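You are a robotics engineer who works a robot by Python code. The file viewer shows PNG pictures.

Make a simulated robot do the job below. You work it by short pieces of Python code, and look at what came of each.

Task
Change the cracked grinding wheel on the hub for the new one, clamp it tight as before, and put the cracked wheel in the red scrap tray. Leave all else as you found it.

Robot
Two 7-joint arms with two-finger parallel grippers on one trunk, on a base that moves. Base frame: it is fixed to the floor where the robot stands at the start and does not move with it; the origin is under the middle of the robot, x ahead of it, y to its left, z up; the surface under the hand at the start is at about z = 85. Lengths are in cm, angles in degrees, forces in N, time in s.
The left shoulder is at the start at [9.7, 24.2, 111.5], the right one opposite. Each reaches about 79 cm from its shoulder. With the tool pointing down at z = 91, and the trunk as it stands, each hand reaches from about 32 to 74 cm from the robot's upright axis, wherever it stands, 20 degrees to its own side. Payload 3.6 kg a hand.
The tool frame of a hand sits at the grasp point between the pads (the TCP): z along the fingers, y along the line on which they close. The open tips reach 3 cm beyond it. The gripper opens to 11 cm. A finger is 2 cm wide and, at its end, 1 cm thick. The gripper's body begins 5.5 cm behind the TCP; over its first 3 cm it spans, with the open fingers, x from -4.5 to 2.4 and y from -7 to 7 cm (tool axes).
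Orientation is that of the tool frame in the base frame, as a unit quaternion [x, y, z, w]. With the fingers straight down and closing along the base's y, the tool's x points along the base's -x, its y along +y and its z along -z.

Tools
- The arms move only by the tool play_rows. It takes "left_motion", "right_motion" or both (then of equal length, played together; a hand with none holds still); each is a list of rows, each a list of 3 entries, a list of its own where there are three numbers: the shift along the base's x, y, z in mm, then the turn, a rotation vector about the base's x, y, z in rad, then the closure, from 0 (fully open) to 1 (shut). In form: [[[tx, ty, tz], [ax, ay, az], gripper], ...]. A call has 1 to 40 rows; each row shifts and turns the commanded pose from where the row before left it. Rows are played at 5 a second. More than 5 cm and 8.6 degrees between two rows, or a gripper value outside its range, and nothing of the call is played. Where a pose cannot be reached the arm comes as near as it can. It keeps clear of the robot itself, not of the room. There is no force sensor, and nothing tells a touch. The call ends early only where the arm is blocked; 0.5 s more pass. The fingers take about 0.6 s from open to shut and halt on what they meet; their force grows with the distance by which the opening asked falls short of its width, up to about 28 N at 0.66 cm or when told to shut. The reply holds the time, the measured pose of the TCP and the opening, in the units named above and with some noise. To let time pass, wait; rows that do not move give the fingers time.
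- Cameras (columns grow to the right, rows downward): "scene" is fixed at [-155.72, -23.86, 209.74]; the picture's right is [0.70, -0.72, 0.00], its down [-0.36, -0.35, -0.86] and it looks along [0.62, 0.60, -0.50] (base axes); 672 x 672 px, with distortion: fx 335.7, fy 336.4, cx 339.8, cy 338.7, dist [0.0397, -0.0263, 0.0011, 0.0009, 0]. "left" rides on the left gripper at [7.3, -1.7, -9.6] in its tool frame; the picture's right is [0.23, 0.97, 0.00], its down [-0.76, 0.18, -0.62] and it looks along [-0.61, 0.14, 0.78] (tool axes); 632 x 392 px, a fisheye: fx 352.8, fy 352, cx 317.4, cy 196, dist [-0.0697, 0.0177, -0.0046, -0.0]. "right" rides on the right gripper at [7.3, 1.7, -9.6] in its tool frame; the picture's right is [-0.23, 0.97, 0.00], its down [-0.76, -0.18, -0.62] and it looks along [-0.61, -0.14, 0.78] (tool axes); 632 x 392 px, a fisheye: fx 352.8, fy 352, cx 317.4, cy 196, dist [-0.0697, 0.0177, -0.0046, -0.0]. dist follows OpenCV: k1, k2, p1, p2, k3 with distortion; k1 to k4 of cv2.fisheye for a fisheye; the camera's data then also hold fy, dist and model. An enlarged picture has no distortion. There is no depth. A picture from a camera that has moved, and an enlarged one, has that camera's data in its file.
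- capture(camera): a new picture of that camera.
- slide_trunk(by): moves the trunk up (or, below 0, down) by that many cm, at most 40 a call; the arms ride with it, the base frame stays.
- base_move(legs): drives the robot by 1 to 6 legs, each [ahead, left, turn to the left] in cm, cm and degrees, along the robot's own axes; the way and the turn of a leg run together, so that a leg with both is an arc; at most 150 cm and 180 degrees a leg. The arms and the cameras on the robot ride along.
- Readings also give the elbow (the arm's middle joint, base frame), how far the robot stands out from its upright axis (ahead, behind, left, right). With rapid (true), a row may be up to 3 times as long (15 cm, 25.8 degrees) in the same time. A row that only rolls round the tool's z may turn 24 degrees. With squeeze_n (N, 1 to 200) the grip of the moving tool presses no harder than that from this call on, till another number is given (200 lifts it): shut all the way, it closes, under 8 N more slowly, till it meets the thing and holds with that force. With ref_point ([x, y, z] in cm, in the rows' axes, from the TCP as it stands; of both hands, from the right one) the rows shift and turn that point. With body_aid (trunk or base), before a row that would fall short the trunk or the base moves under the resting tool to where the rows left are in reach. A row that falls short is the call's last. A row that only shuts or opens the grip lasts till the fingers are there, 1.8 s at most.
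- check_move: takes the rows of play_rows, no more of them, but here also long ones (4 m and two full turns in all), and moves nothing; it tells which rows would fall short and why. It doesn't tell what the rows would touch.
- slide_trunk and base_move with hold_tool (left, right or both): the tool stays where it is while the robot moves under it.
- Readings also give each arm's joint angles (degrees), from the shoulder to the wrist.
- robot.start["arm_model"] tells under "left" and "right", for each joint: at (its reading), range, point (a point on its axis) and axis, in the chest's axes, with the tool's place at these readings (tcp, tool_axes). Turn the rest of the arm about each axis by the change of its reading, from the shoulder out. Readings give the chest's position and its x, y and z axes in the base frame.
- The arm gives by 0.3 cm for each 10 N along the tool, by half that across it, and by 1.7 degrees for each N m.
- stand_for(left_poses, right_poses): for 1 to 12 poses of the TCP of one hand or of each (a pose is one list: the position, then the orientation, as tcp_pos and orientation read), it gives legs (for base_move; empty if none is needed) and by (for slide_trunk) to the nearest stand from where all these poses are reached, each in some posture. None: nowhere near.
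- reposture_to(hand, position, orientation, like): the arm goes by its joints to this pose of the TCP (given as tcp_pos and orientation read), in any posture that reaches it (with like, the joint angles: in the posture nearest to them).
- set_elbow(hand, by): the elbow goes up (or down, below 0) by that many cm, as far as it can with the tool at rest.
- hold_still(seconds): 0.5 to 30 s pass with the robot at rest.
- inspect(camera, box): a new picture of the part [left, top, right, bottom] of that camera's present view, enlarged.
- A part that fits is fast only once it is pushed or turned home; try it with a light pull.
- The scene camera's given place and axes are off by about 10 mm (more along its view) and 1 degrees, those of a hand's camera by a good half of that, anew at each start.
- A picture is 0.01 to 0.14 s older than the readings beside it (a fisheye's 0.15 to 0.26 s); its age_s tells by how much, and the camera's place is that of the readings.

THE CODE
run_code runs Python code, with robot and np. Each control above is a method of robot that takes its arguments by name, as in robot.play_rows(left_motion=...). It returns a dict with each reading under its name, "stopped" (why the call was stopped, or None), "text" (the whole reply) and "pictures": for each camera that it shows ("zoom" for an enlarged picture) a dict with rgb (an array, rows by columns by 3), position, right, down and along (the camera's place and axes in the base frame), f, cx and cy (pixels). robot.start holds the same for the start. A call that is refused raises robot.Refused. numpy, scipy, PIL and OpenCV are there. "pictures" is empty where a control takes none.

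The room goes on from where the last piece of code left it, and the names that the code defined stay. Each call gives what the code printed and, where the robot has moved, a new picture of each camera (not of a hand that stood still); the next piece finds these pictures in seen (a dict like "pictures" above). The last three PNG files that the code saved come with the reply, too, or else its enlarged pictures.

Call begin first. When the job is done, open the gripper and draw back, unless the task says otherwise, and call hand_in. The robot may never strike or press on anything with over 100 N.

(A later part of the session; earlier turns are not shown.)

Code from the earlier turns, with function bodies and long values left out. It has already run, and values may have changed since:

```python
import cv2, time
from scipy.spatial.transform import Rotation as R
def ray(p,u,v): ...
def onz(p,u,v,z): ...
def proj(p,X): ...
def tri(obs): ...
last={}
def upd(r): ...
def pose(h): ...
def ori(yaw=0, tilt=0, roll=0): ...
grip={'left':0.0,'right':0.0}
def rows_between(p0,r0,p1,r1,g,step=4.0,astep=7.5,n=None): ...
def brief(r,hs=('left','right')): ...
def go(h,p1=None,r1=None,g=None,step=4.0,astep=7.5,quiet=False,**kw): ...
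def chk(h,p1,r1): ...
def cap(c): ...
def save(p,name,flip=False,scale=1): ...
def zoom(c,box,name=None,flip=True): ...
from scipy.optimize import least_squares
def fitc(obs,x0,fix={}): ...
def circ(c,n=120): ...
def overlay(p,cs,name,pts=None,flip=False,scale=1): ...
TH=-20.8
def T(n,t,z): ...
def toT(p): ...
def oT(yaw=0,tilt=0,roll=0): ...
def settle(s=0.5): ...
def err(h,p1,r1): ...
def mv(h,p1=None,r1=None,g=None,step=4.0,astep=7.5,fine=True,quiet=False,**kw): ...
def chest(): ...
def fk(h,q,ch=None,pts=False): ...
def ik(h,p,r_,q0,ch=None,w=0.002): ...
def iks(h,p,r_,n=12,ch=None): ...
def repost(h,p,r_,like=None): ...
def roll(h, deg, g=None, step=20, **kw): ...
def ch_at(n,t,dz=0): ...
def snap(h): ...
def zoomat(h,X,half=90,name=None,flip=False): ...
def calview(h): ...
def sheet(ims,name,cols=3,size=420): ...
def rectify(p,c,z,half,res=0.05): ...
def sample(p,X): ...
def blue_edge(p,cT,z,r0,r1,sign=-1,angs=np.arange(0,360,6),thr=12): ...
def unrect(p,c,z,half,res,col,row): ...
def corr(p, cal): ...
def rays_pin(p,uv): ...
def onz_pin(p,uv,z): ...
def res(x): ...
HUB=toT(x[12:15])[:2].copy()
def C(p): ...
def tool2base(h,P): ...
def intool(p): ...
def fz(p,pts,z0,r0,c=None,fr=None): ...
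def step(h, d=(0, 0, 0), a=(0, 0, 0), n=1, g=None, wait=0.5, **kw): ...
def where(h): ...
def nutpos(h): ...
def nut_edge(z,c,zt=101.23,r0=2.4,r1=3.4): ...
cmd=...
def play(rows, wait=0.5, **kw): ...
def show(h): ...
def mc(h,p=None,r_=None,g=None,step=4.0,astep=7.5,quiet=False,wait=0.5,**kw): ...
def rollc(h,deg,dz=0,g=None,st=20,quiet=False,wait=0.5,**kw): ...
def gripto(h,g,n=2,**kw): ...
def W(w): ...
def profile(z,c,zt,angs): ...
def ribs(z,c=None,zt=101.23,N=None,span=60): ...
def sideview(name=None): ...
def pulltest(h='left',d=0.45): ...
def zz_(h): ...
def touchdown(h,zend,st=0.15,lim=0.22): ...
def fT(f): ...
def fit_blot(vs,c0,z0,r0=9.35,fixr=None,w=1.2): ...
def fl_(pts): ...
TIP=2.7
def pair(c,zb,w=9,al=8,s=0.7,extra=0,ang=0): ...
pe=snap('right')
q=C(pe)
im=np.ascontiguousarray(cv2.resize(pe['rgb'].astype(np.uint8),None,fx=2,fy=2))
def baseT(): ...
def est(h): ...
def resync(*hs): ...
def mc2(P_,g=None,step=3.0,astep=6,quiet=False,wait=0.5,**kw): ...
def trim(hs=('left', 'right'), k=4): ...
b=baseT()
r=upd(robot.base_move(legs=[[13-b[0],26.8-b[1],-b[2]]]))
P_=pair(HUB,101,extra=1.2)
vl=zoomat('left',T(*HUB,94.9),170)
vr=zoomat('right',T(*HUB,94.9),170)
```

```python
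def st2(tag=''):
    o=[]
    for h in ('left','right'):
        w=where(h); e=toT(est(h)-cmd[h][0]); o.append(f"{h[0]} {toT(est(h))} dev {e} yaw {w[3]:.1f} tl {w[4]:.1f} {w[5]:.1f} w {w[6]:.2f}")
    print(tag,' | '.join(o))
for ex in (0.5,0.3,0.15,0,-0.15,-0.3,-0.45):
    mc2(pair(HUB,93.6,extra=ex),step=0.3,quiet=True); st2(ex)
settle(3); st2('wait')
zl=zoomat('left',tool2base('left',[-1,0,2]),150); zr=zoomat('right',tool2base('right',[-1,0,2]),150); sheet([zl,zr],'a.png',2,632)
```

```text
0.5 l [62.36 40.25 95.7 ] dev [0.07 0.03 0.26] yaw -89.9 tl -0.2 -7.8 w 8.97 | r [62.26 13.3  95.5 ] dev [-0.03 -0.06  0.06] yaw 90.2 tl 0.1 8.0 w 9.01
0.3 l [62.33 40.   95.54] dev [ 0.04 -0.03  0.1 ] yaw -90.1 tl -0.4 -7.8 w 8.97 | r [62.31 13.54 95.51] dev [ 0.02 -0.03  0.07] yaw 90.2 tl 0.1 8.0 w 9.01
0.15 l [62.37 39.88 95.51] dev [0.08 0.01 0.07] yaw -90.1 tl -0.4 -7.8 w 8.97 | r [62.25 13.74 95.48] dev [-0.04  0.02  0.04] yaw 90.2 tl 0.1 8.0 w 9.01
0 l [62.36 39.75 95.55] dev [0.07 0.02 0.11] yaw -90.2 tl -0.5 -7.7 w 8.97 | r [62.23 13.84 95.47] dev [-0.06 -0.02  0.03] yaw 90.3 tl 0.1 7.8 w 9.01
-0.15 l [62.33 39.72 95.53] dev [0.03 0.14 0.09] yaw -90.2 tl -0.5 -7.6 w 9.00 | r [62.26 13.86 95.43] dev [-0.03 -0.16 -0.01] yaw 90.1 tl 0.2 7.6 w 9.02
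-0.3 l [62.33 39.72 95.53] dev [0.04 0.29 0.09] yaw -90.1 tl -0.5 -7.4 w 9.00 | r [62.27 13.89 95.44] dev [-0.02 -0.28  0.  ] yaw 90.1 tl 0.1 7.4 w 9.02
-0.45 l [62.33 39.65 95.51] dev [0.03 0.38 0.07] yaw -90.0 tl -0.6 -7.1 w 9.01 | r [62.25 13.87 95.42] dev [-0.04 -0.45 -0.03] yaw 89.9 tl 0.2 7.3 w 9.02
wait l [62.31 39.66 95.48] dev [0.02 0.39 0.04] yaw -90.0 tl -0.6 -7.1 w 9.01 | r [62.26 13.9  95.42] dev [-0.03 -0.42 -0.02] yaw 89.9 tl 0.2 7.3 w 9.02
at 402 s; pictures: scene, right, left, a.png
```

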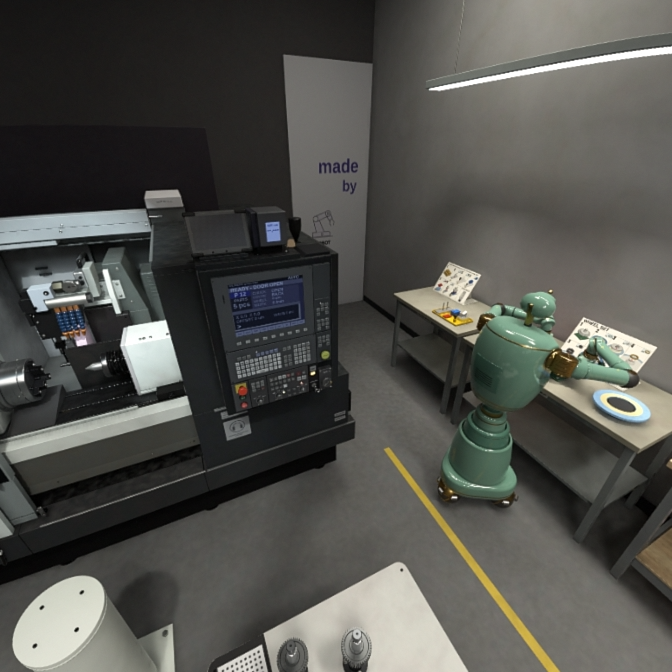

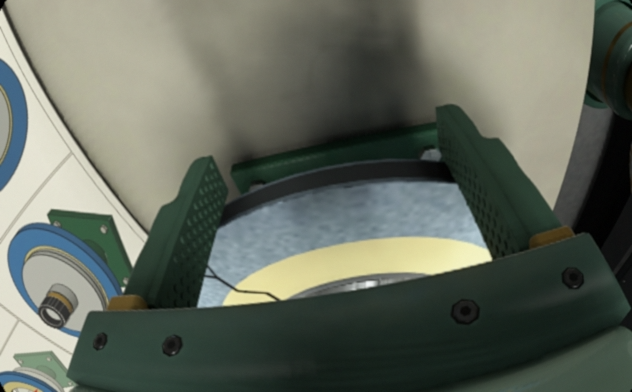

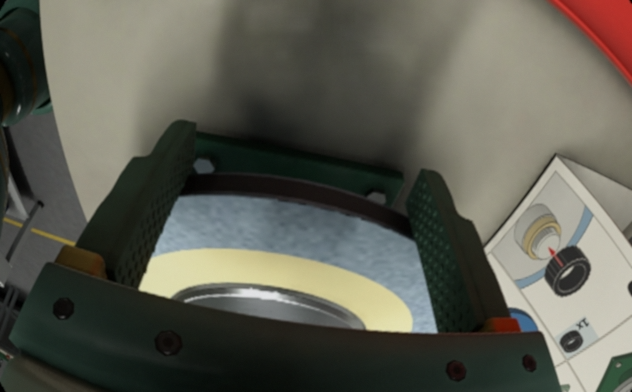

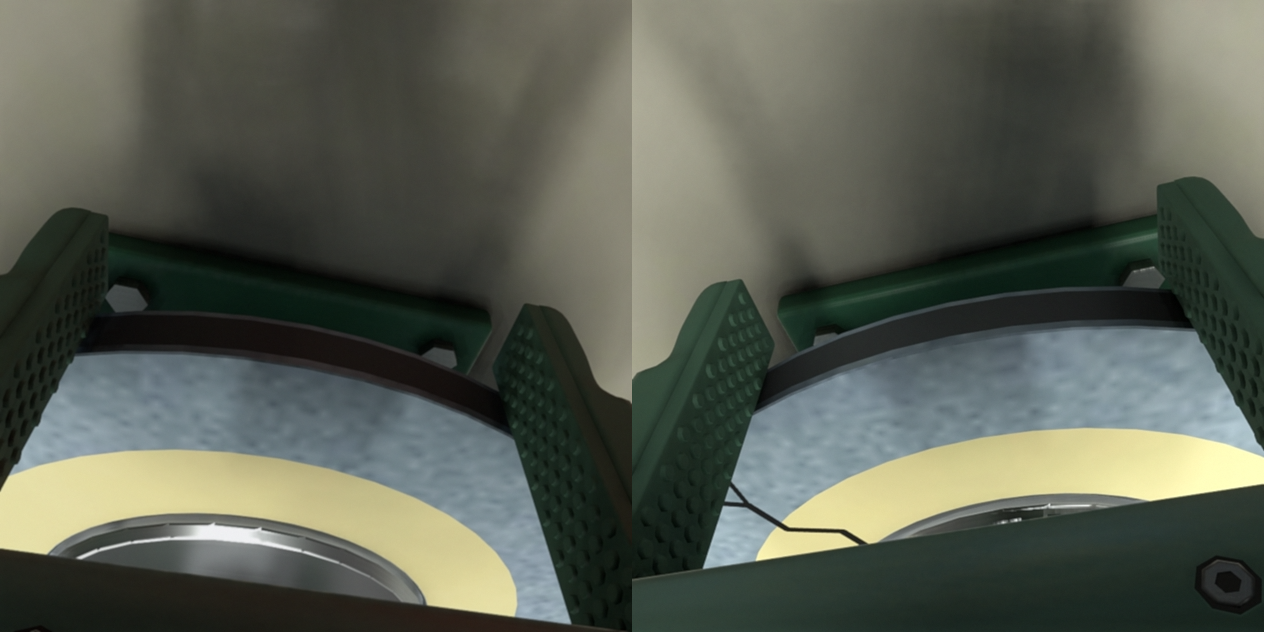

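```python
def inhand(h,cT,ztop):
    z=zoomat(h,tool2base(h,[-1,0,1]),170); q=C(z)
    a0=90 if h=='left' else 270
    e=blue_edge(q,cT,ztop,8.4,10.4,sign=1,angs=np.arange(a0-70,a0+70,3),thr=10)
    def rs_(k): return np.hypot(*(onz_pin(q,e,k[2])[:,:2]-k[:2]).T)-9.35
    f=least_squares(rs_,[*T(*cT,0)[:2],ztop],loss='soft_l1',f_scale=0.03)
    return z,np.r_[toT(f.x),len(e)]
def mon(cT,ztop):
    zs_=[]
    for h in('left','right'):
        z,k=inhand(h,cT,ztop); zs_.append(z); print('  ',h,'wheel',k,'top-tcp',round(k[2]-est(h)[2],2))
    return zs_
mon(HUB,94.9)
SQ=-0.5
mc2(pair(HUB,93.6,extra=SQ),quiet=True)
mc2(pair(HUB,94.3,extra=SQ),step=0.2,quiet=True); st2('0.7'); mon(HUB,95.5)
settle(5); st2('wait'); zs_=mon(HUB,95.5)
sheet(zs_,'a.png',2,632)
```

```text
left wheel [62.18 26.84 94.95 38.  ] top-tcp -0.53
   right wheel [62.41 26.79 94.89 30.  ] top-tcp -0.52
0.7 l [62.43 39.62 95.92] dev [ 0.14  0.39 -0.22] yaw -90.0 tl -0.6 -6.9 w 8.98 | r [62.4  13.91 95.69] dev [ 0.11 -0.45 -0.45] yaw 90.2 tl 0.1 7.0 w 9.03
   left wheel [62.35 26.63 95.29 38.  ] top-tcp -0.63
   right wheel [62.54 26.83 95.33 28.  ] top-tcp -0.36
wait l [62.42 39.63 95.88] dev [ 0.13  0.4  -0.26] yaw -90.0 tl -0.6 -6.9 w 8.98 | r [62.38 13.91 95.64] dev [ 0.09 -0.45 -0.5 ] yaw 90.2 tl -0.1 7.0 w 9.03
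   left wheel [62.35 26.63 95.27 37.  ] top-tcp -0.61
   right wheel [62.53 26.82 95.31 28.  ] top-tcp -0.33
at 409 s; pictures: scene, right, left, a.png
```

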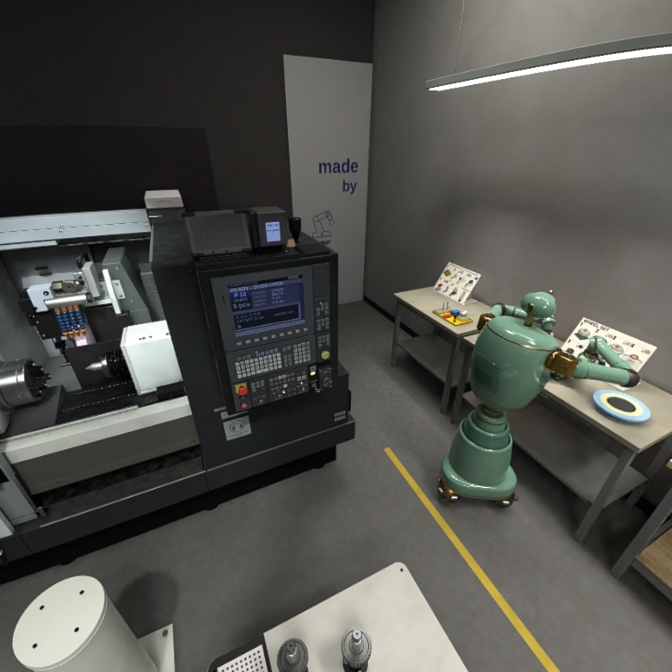

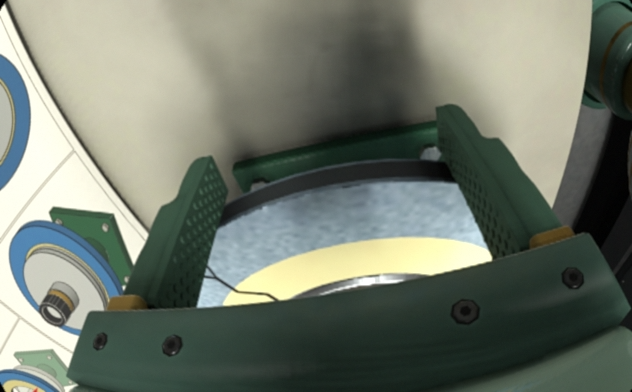

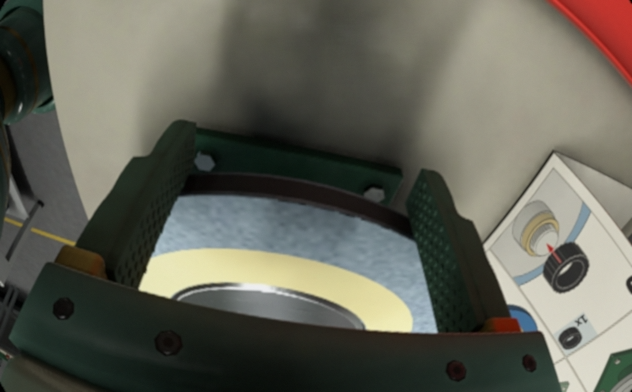

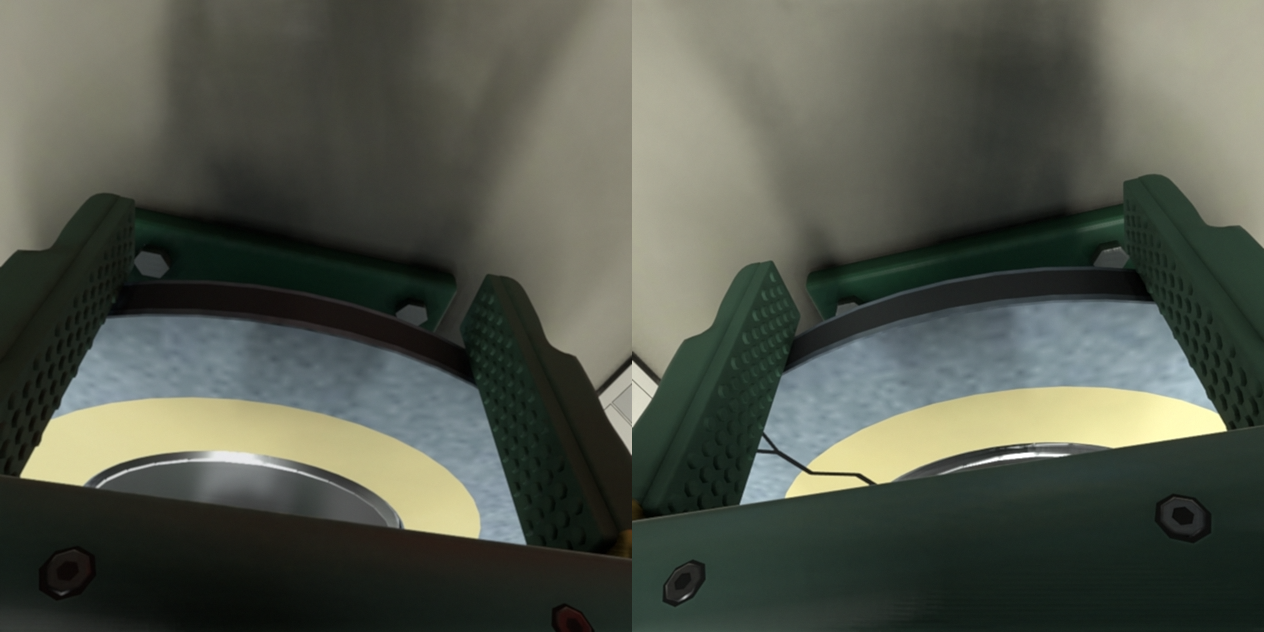

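```python
for zb in (95.0,95.8,96.6):
    mc2(pair(HUB,zb,extra=SQ),step=0.2,quiet=True); st2(zb); mon(HUB,zb+1.1)
settle(10); st2('wait'); zs_=mon(HUB,97.7)
sheet(zs_,'a.png',2,632)
```

```text
95.0 l [62.49 39.66 96.54] dev [ 0.2   0.44 -0.3 ] yaw -90.2 tl -0.4 -6.8 w 8.98 | r [62.3  13.97 96.49] dev [ 0.   -0.4  -0.35] yaw 89.9 tl -0.1 6.9 w 9.03
   left wheel [62.38 26.68 95.95 37.  ] top-tcp -0.59
   right wheel [62.49 26.74 96.03 28.  ] top-tcp -0.46
95.8 l [62.44 39.6  97.37] dev [ 0.15  0.37 -0.27] yaw -90.2 tl -0.6 -6.9 w 8.98 | r [62.33 13.8  97.35] dev [ 0.04 -0.57 -0.29] yaw 89.9 tl -0.0 7.0 w 9.04
   left wheel [62.35 26.71 96.75 38.  ] top-tcp -0.62
   right wheel [62.49 26.66 96.86 28.  ] top-tcp -0.5
96.6 l [62.43 39.64 98.19] dev [ 0.14  0.41 -0.25] yaw -90.3 tl -0.6 -6.8 w 8.98 | r [62.36 13.85 98.01] dev [ 0.07 -0.51 -0.43] yaw 89.7 tl -0.0 7.0 w 9.04
   left wheel [62.34 26.62 97.67 37.  ] top-tcp -0.53
   right wheel [62.51 26.67 97.62 28.  ] top-tcp -0.39
wait l [62.43 39.64 98.19] dev [ 0.14  0.41 -0.25] yaw -90.3 tl -0.6 -6.8 w 8.98 | r [62.36 13.85 98.01] dev [ 0.07 -0.51 -0.43] yaw 89.7 tl -0.0 7.0 w 9.04
   left wheel [62.34 26.62 97.65 38.  ] top-tcp -0.54
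   right wheel [62.53 26.71 97.58 28.  ] top-tcp -0.43
at 425 s; pictures: scene, right, left, a.png
```

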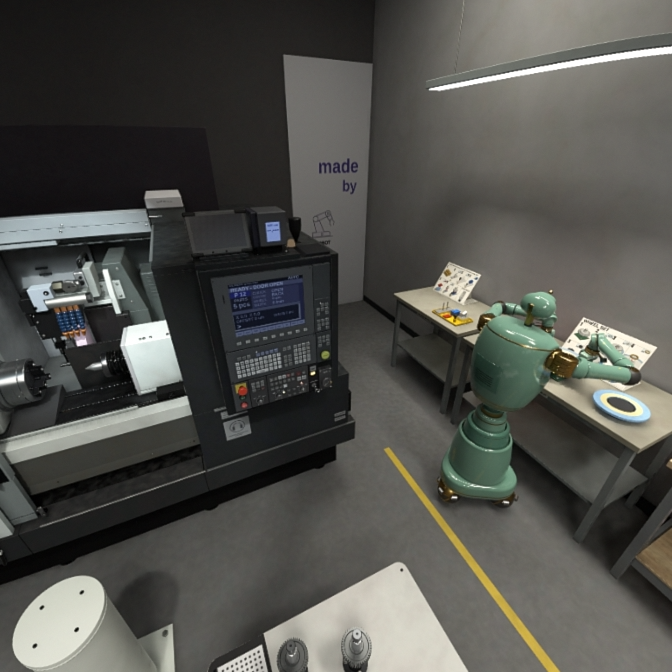

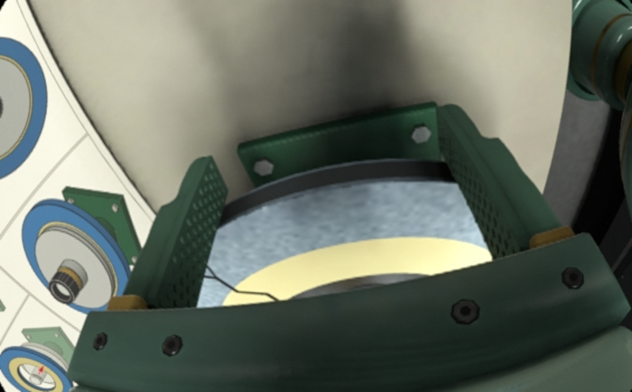

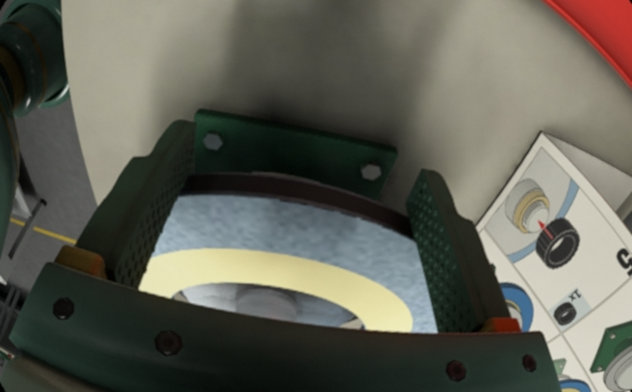

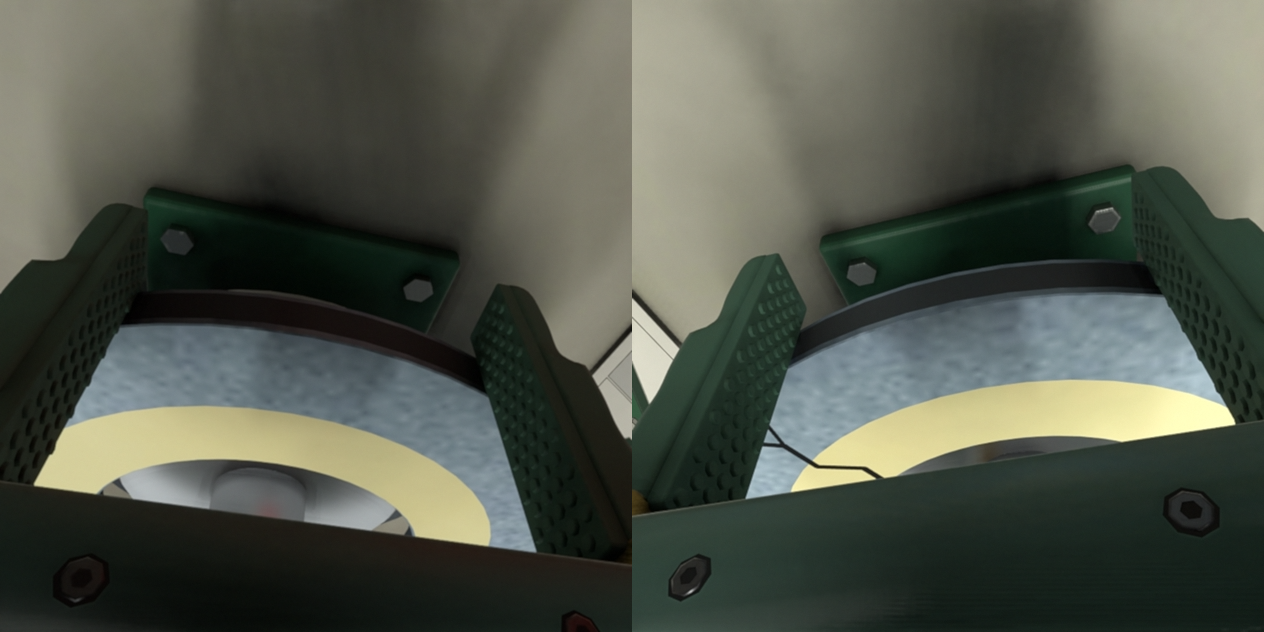

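```python
mc2(pair(HUB,96.3,extra=SQ),step=0.2,quiet=True); st2('before')
def basecarry(legs):
    b0=np.array(last['robot x, y, heading'],float)
    r=upd(robot.base_move(legs=legs)); settle(1)
    b1=np.array(last['robot x, y, heading'],float); dR=R.from_euler('z',b1[2]-b0[2],degrees=True)
    for h in cmd:
        cmd[h]=[np.r_[b1[:2],0]+dR.apply(cmd[h][0]-np.r_[b0[:2],0]),dR*cmd[h][1]]
    print('base',r['stopped'],baseT(),[l for l in r['text'].split('\n') if ':' not in l]); return r
r=basecarry([[1,0,0]]); st2('after')
c=(toT(est('left'))+toT(est('right')))[:2]/2; mon(c,97.4)
mc2({h:(cmd[h][0]+[0,0,0.3],cmd[h][1]) for h in cmd},quiet=True); st2('row'); zs_=mon(c,97.7)
```

```text
before l [62.43 39.62 97.8 ] dev [ 0.14  0.4  -0.34] yaw -90.3 tl -0.6 -6.8 w 8.98 | r [62.29 13.87 97.81] dev [ 0.   -0.49 -0.33] yaw 89.7 tl -0.0 7.0 w 9.04
base None [14.04 26.62  0.2 ] []
after l [63.52 39.58 97.88] dev [ 0.5  -0.03 -0.26] yaw -90.2 tl -0.6 -6.8 w 8.98 | r [63.33 13.82 97.75] dev [ 0.1  -0.93 -0.39] yaw 89.7 tl -0.0 7.0 w 9.04
   left wheel [63.27 26.64 97.44 37.  ] top-tcp -0.44
   right wheel [63.53 26.6  97.24 28.  ] top-tcp -0.51
row l [63.56 39.55 98.1 ] dev [ 0.54 -0.06 -0.34] yaw -90.3 tl -0.6 -6.8 w 8.98 | r [63.39 13.76 98.17] dev [ 0.15 -0.99 -0.27] yaw 89.7 tl -0.0 7.0 w 9.04
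   left wheel [63.34 26.6  97.59 38.  ] top-tcp -0.51
   right wheel [63.57 26.61 97.67 28.  ] top-tcp -0.5
at 429 s; pictures: scene, right, left, 720_zoom.png, 724_zoom.png, 726_zoom.png
```

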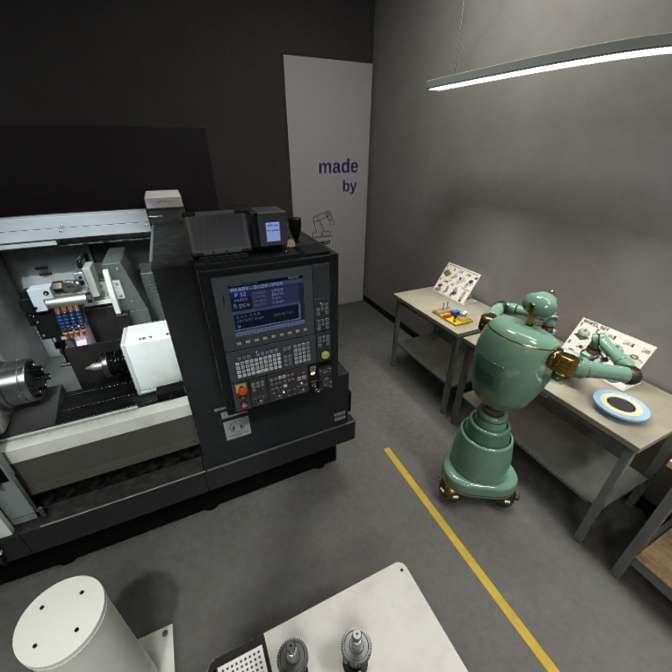

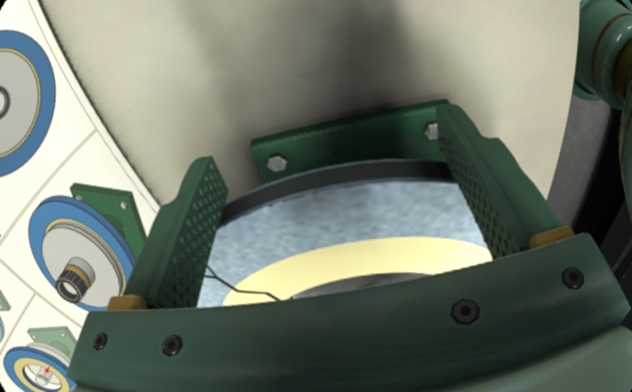

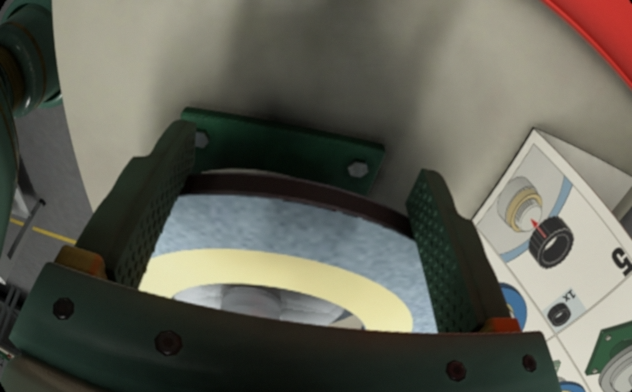

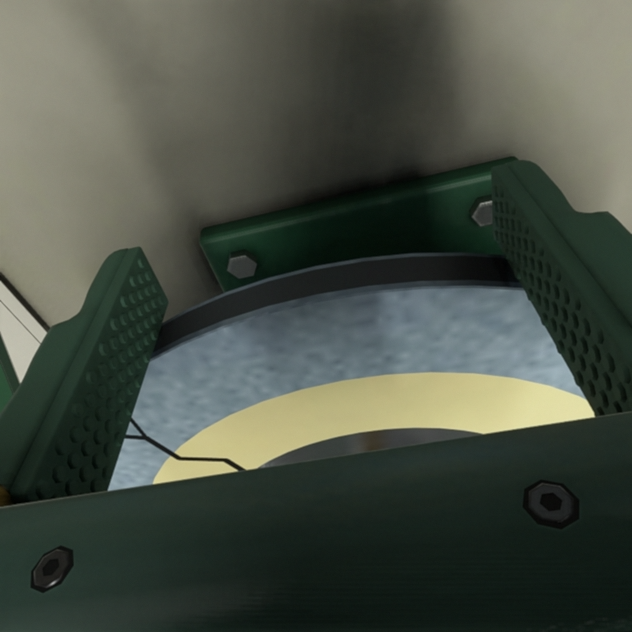

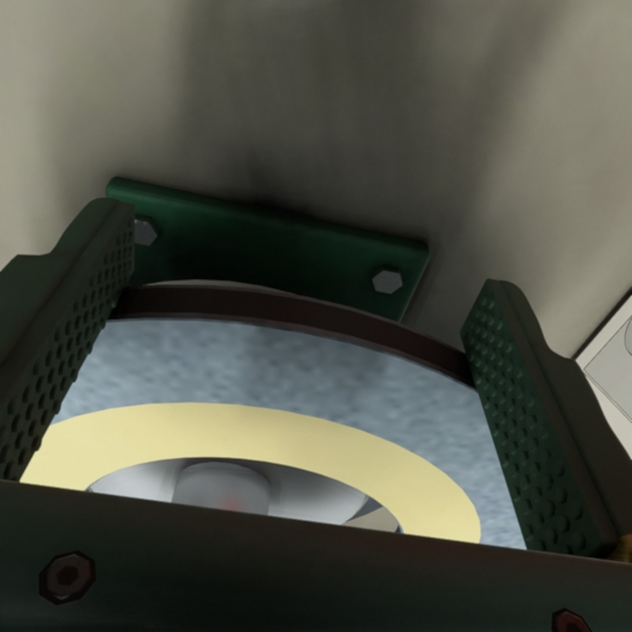

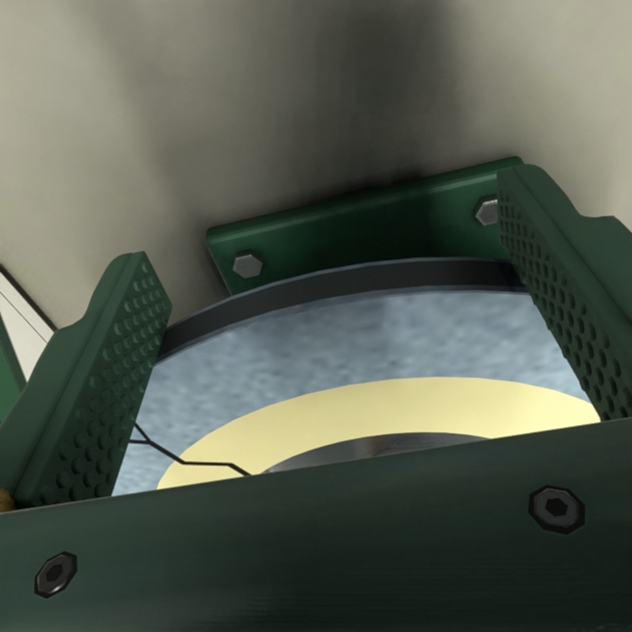

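```python
P_=pair(HUB+[1.05,-0.03],96.6,extra=SQ)
for h in P_: cmd[h]=list(P_[h])
def shift2(d,ang=0,step=0.6,astep=1.0,**kw):
    mid=(cmd['left'][0]+cmd['right'][0])/2; dR=R.from_euler('z',ang,degrees=True)
    return mc2({h:(mid+dR.apply(cmd[h][0]-mid)+T(*d),dR*cmd[h][1]) for h in cmd},step=step,astep=astep,quiet=True,**kw)
def midT(): return (toT(est('left'))+toT(est('right')))/2
def basecarry(legs):
    p0={h:(est(h),pose(h)[1]) for h in cmd}
    r=upd(robot.base_move(legs=legs)); settle(1)
    m0=(p0['left'][0]+p0['right'][0])/2; m1=(est('left')+est('right'))/2
    a=np.mean([(pose(h)[1]*p0[h][1].inv()).as_rotvec()[2] for h in cmd]); dR=R.from_rotvec([0,0,a])
    for h in cmd: cmd[h]=[np.r_[m1[:2],m0[2]]+dR.apply(cmd[h][0]-m0),dR*cmd[h][1]]
    print('base',r['stopped'],baseT(),np.degrees(a),[l for l in r['text'].split('\n') if ':' not in l]); return r
shift2([0,0,7.6]); st2('up'); m=midT(); zs_=mon(m[:2],m[2]-0.5)
r=basecarry([[0,37,0]]); st2('left'); m=midT(); zs_=mon(m[:2],m[2]-0.5)
sheet(zs_,'a.png',2,632)
```

```text
up l [ 63.54  39.55 105.63] dev [ 0.2   0.35 -0.41] yaw -90.1 tl -0.5 -6.9 w 8.99 | r [ 63.47  13.85 105.75] dev [ 0.13 -0.48 -0.3 ] yaw 90.1 tl -0.1 7.0 w 9.04
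   left wheel [ 63.39  26.7  105.16  38.  ] top-tcp -0.47
   right wheel [ 63.58  26.7  105.37  31.  ] top-tcp -0.37
base None [14.57 63.45 -0.2 ] 0.0 []
left l [ 63.62  76.5  105.67] dev [ 0.21  0.43 -0.37] yaw -90.1 tl -0.5 -6.9 w 8.99 | r [ 63.53  50.65 105.73] dev [ 0.12 -0.56 -0.31] yaw 90.1 tl -0.1 7.0 w 9.04
   left wheel [ 63.43  63.55 105.11  38.  ] top-tcp -0.56
   right wheel [ 63.72  63.5  105.31  30.  ] top-tcp -0.42
at 447 s; pictures: scene, right, left, a.png
```

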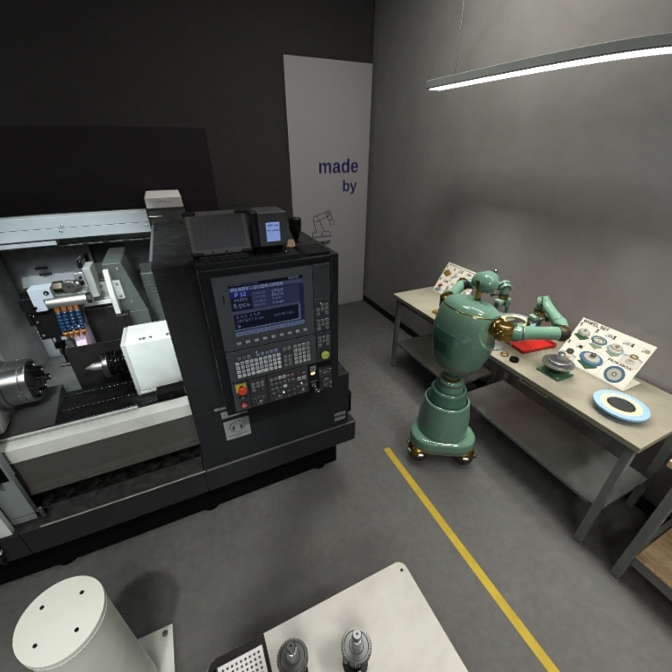

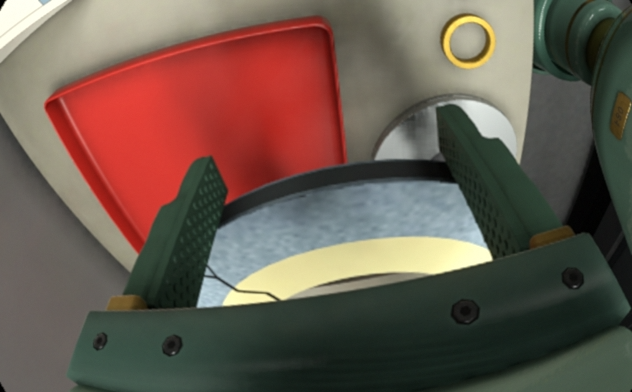

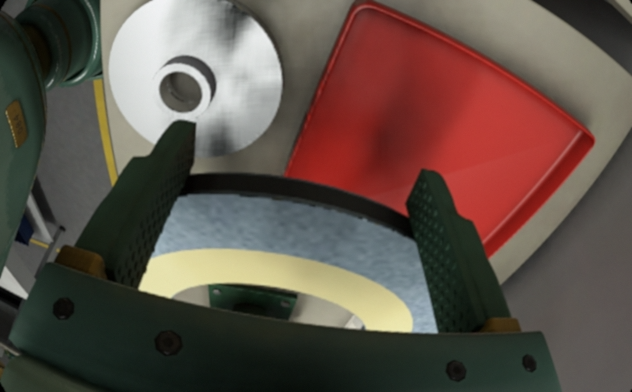

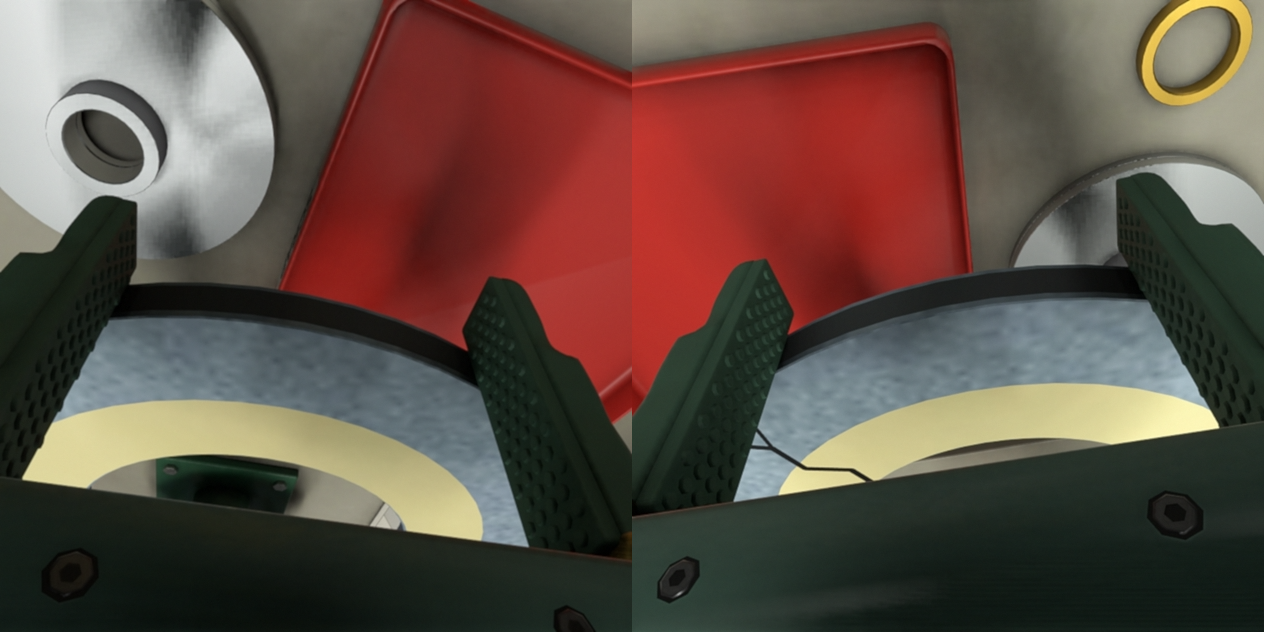

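```python
tl0=snap('left'); tr0=snap('right')
shift2([0,0,-10]); st2('down')
r=basecarry([[4,0,0]]); st2('ahead')
m=midT(); print(m)
def chk2(seq):
    c={h:list(cmd[h]) for h in cmd}; rows={h:[] for h in cmd}
    for d,ang in seq:
        mid=(c['left'][0]+c['right'][0])/2; dR=R.from_euler('z',ang,degrees=True)
        P_={h:(mid+dR.apply(c[h][0]-mid)+T(*d),dR*c[h][1]) for h in c}
        n=max(len(rows_between(*c[h],*P_[h],0,3,5)) for h in c)
        for h in c: rows[h]+=rows_between(*c[h],*P_[h],grip[h],n=n); c[h]=list(P_[h])
    print(robot.check_move(left_motion=rows['left'],right_motion=rows['right'])['text'])
chk2([([78.6-m[0],63.7-m[1],0],-6.5),([0,0,-7.5],0)])
for zt in (87.5,88,88.5):
    print(zt,'L',[np.round(toT(onz(C(tl0),*uv,zt))[:2],2) for uv in [(355,-1),(595,138)]],'R',[np.round(toT(onz(C(tr0),*uv,zt))[:2],2) for uv in [(335,22),(45,105)]])
```

```text
down l [63.54 76.54 95.6 ] dev [ 0.13  0.46 -0.44] yaw -89.8 tl -0.6 -7.1 w 9.03 | r [63.51 50.8  95.7 ] dev [ 0.1  -0.41 -0.34] yaw 90.2 tl 0.0 7.1 w 9.05
base None [18.31 63.26 -0.1 ] 0.0 []
ahead l [67.4  76.52 95.62] dev [ 0.11  0.47 -0.43] yaw -89.8 tl -0.6 -7.1 w 9.03 | r [67.42 50.76 95.65] dev [ 0.13 -0.42 -0.39] yaw 90.2 tl 0.0 7.1 w 9.05
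[67.41 63.64 95.63]
every row is in reach
87.5 L [array([65.27, 80.1 ]), array([95.4 , 76.72])] R [array([62.08, 50.54]), array([92.49, 47.67])]
88 L [array([65.21, 80.2 ]), array([94.77, 76.88])] R [array([62.08, 50.38]), array([91.92, 47.57])]
88.5 L [array([65.15, 80.29]), array([94.14, 77.04])] R [array([62.09, 50.23]), array([91.36, 47.47])]
at 455 s; pictures: scene, right, left
```

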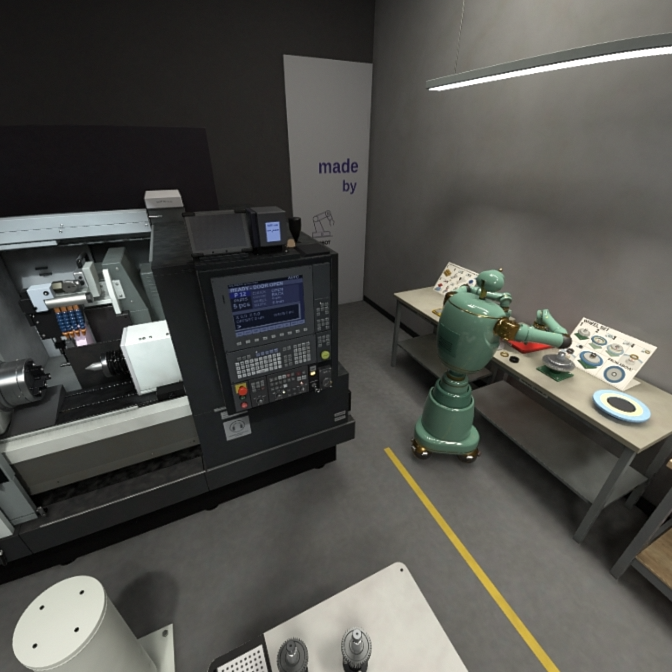

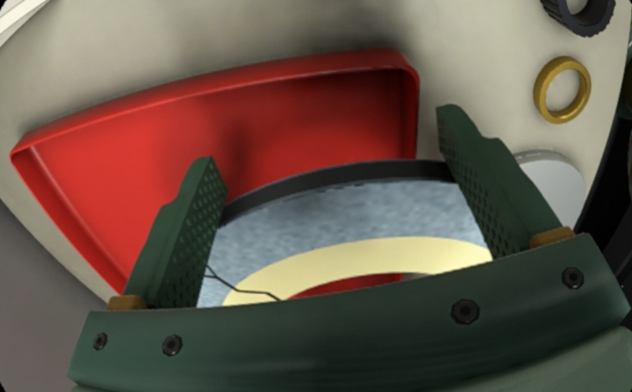

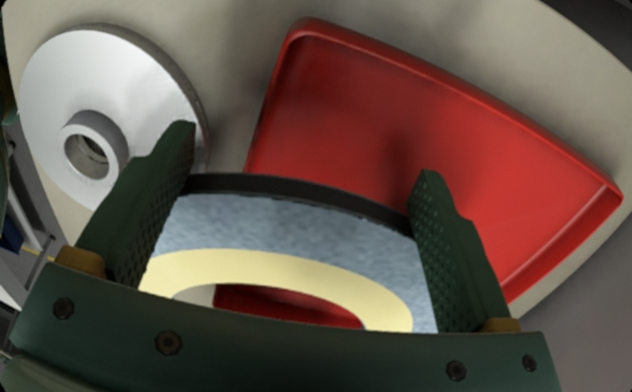

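```python
m=midT(); shift2([78.4-m[0],63.72-m[1],0],ang=-6.2); st2('over')
shift2([0,0,-3.6]); st2('low'); m=midT(); print(m)
zl=zoomat('left',tool2base('left',[0,0,4]),190); zr=zoomat('right',tool2base('right',[0,0,4]),190)
ims=[]
for z,h in((zl,'left'),(zr,'right')):
    im=np.ascontiguousarray(z['rgb'].astype(np.uint8).copy())
    for yy in (-5,5):
        for xx in (-1,1):
            p=tool2base(h,[xx,yy,TIP])
            for zt,col in ((87.8,(255,255,0)),(85.3,(0,255,255))):
                u,v=proj(C(z),[p[0],p[1],zt])[0]; cv2.drawMarker(im,(int(u),int(v)),col,cv2.MARKER_CROSS,8,1)
    ims.append(im)
sheet(ims,'a.png',2,700)
```

```text
over l [79.91 76.47 95.65] dev [ 0.28  0.42 -0.4 ] yaw -96.1 tl -1.0 -6.9 w 9.05 | r [77.03 50.78 95.68] dev [ 0.09 -0.56 -0.36] yaw 83.8 tl 0.9 7.0 w 9.04
low l [79.9  76.45 92.1 ] dev [ 0.28  0.4  -0.34] yaw -95.8 tl -0.7 -6.9 w 9.05 | r [77.11 50.79 92.06] dev [ 0.17 -0.54 -0.39] yaw 83.7 tl 0.8 6.8 w 9.04
[78.51 63.62 92.08]
at 463 s; pictures: scene, right, left, a.png
```

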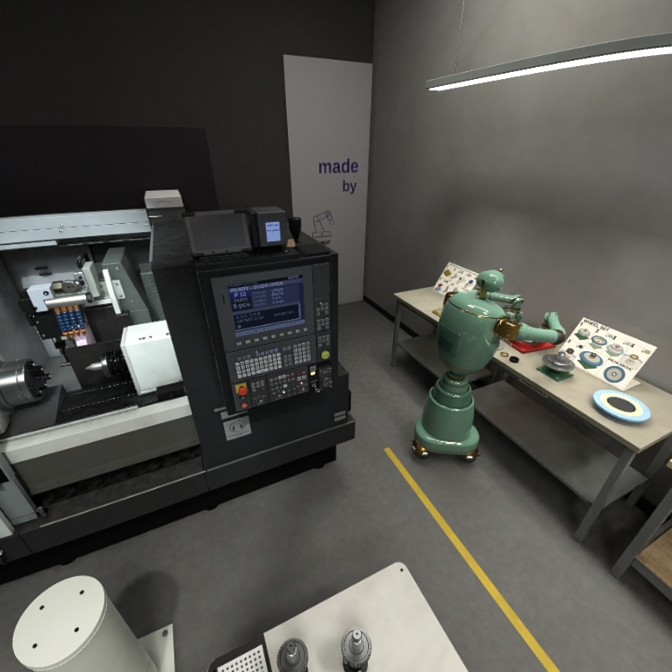

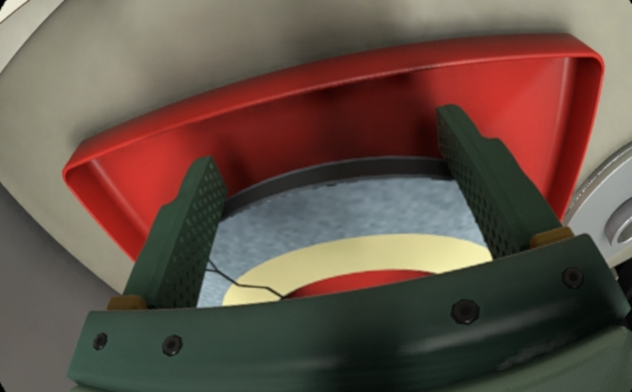

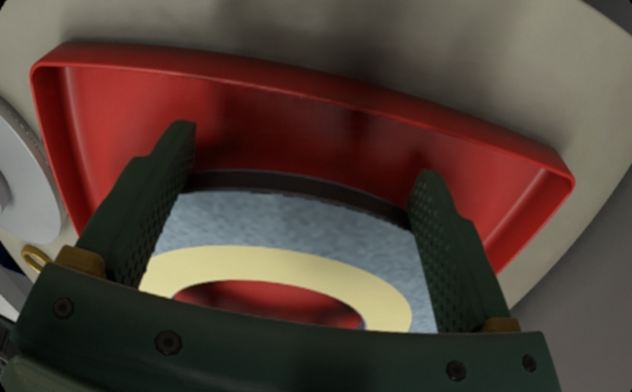

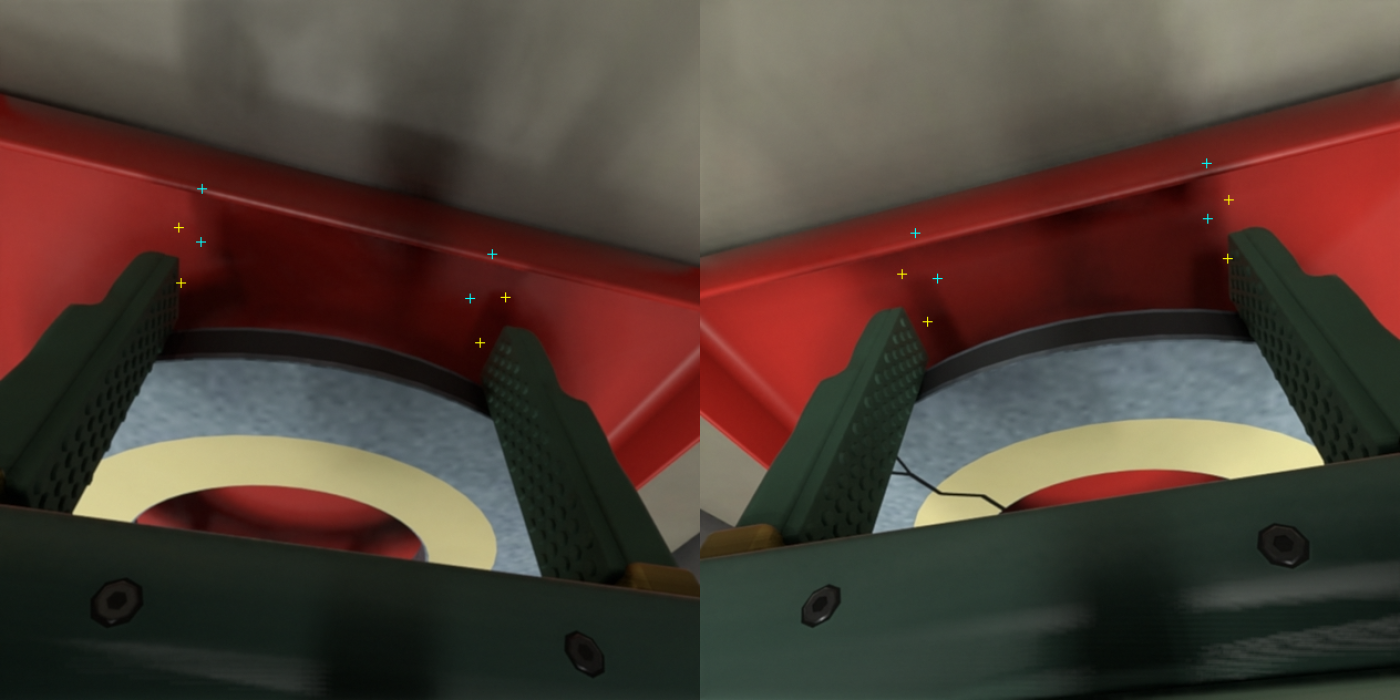

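```python
shift2([0,0.08,-3.4],step=0.4); st2('in')
for i in range(7):
    shift2([0,0,-0.15]); st2(i)
    if min(est(h)[2]-cmd[h][0][2] for h in cmd)>-0.12: break
zs_=[zoomat(h,tool2base(h,[-1,0,2]),170) for h in cmd]; sheet(zs_,'a.png',2,632)
```

```text
in l [79.76 76.64 88.65] dev [ 0.14  0.51 -0.39] yaw -96.0 tl -0.9 -6.8 w 9.06 | r [77.06 50.93 88.69] dev [ 0.12 -0.49 -0.35] yaw 83.9 tl 1.1 6.8 w 9.05
0 l [79.85 76.57 88.51] dev [ 0.22  0.43 -0.38] yaw -95.9 tl -0.9 -6.8 w 9.06 | r [77.07 50.92 88.53] dev [ 0.13 -0.5  -0.36] yaw 83.9 tl 1.2 6.8 w 9.05
1 l [79.85 76.6  88.51] dev [ 0.23  0.47 -0.23] yaw -95.9 tl -0.7 -6.7 w 9.06 | r [77.08 50.86 88.51] dev [ 0.14 -0.56 -0.23] yaw 83.9 tl 1.2 6.9 w 9.05
2 l [79.81 76.56 88.51] dev [ 0.18  0.42 -0.08] yaw -96.0 tl -0.7 -6.8 w 9.06 | r [77.04 50.85 88.55] dev [ 0.1  -0.56 -0.04] yaw 83.8 tl 0.9 7.3 w 9.05
at 468 s; pictures: scene, right, left, a.png
```

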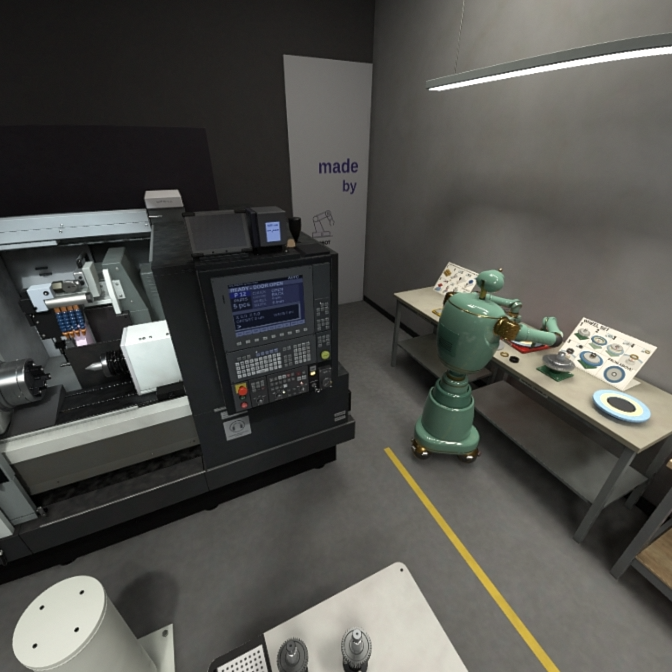

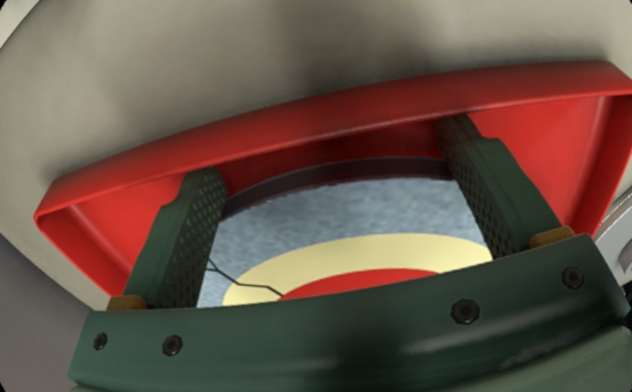

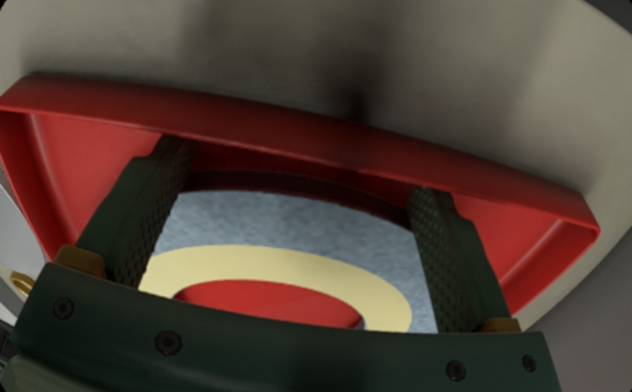

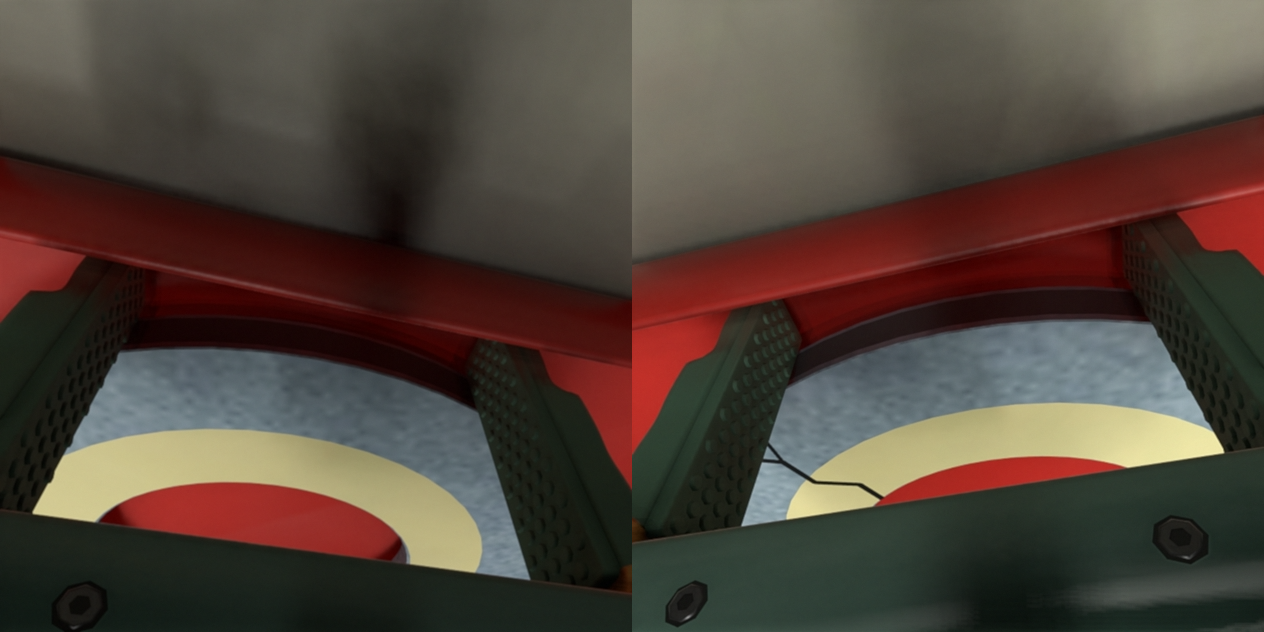

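```python
def spread(d,step=0.025,dz=0,g=None):
    u=cmd['left'][0]-cmd['right'][0]; u[2]=0; u/=np.linalg.norm(u)
    return mc2({'left':(cmd['left'][0]+u*d+[0,0,dz],cmd['left'][1]),'right':(cmd['right'][0]-u*d+[0,0,dz],cmd['right'][1])},step=step,quiet=True,g=g)
m=midT(); mon(m[:2],87.8)
spread(0.3); st2('0.3'); mon(m[:2],87.6)
spread(0.3,step=0.012); st2('0.6'); mon(m[:2],87.2)
spread(0.15,step=0.015,dz=0.1); st2('0.75'); zs_=mon(m[:2],87.0)
sheet(zs_,'a.png',2,632)
```

```text
left wheel [78.7  63.24 87.37 36.  ] top-tcp -1.15
   right wheel [78.77 63.72 87.75 34.  ] top-tcp -0.81
0.3 l [79.72 76.71 88.5 ] dev [ 0.07  0.27 -0.09] yaw -96.3 tl -0.8 -7.4 w 9.01 | r [76.9  50.78 88.44] dev [-0.01 -0.34 -0.15] yaw 83.8 tl 0.8 7.6 w 9.03
   left wheel [78.25 63.7  86.97 33.  ] top-tcp -1.52
   right wheel [78.51 63.64 86.88 18.  ] top-tcp -1.56
0.6 l [79.75 76.68 88.52] dev [ 0.06 -0.06 -0.07] yaw -96.5 tl -0.9 -7.9 w 9.02 | r [76.66 50.63 88.53] dev [-0.22 -0.19 -0.06] yaw 83.8 tl 1.1 8.0 w 9.03
   left wheel [78.27 63.75 86.91 35.  ] top-tcp -1.61
   right wheel [78.47 63.78 86.98 38.  ] top-tcp -1.55
0.75 l [79.84 76.89 88.71] dev [0.13 0.01 0.02] yaw -96.4 tl -1.0 -7.8 w 8.97 | r [76.62 50.48 88.69] dev [-0.24 -0.19 -0.  ] yaw 83.8 tl 1.1 8.0 w 9.03
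   left wheel [78.19 63.71 86.94 36.  ] top-tcp -1.77
   right wheel [78.43 63.66 87.   39.  ] top-tcp -1.68
at 481 s; pictures: scene, right, left, a.png
```

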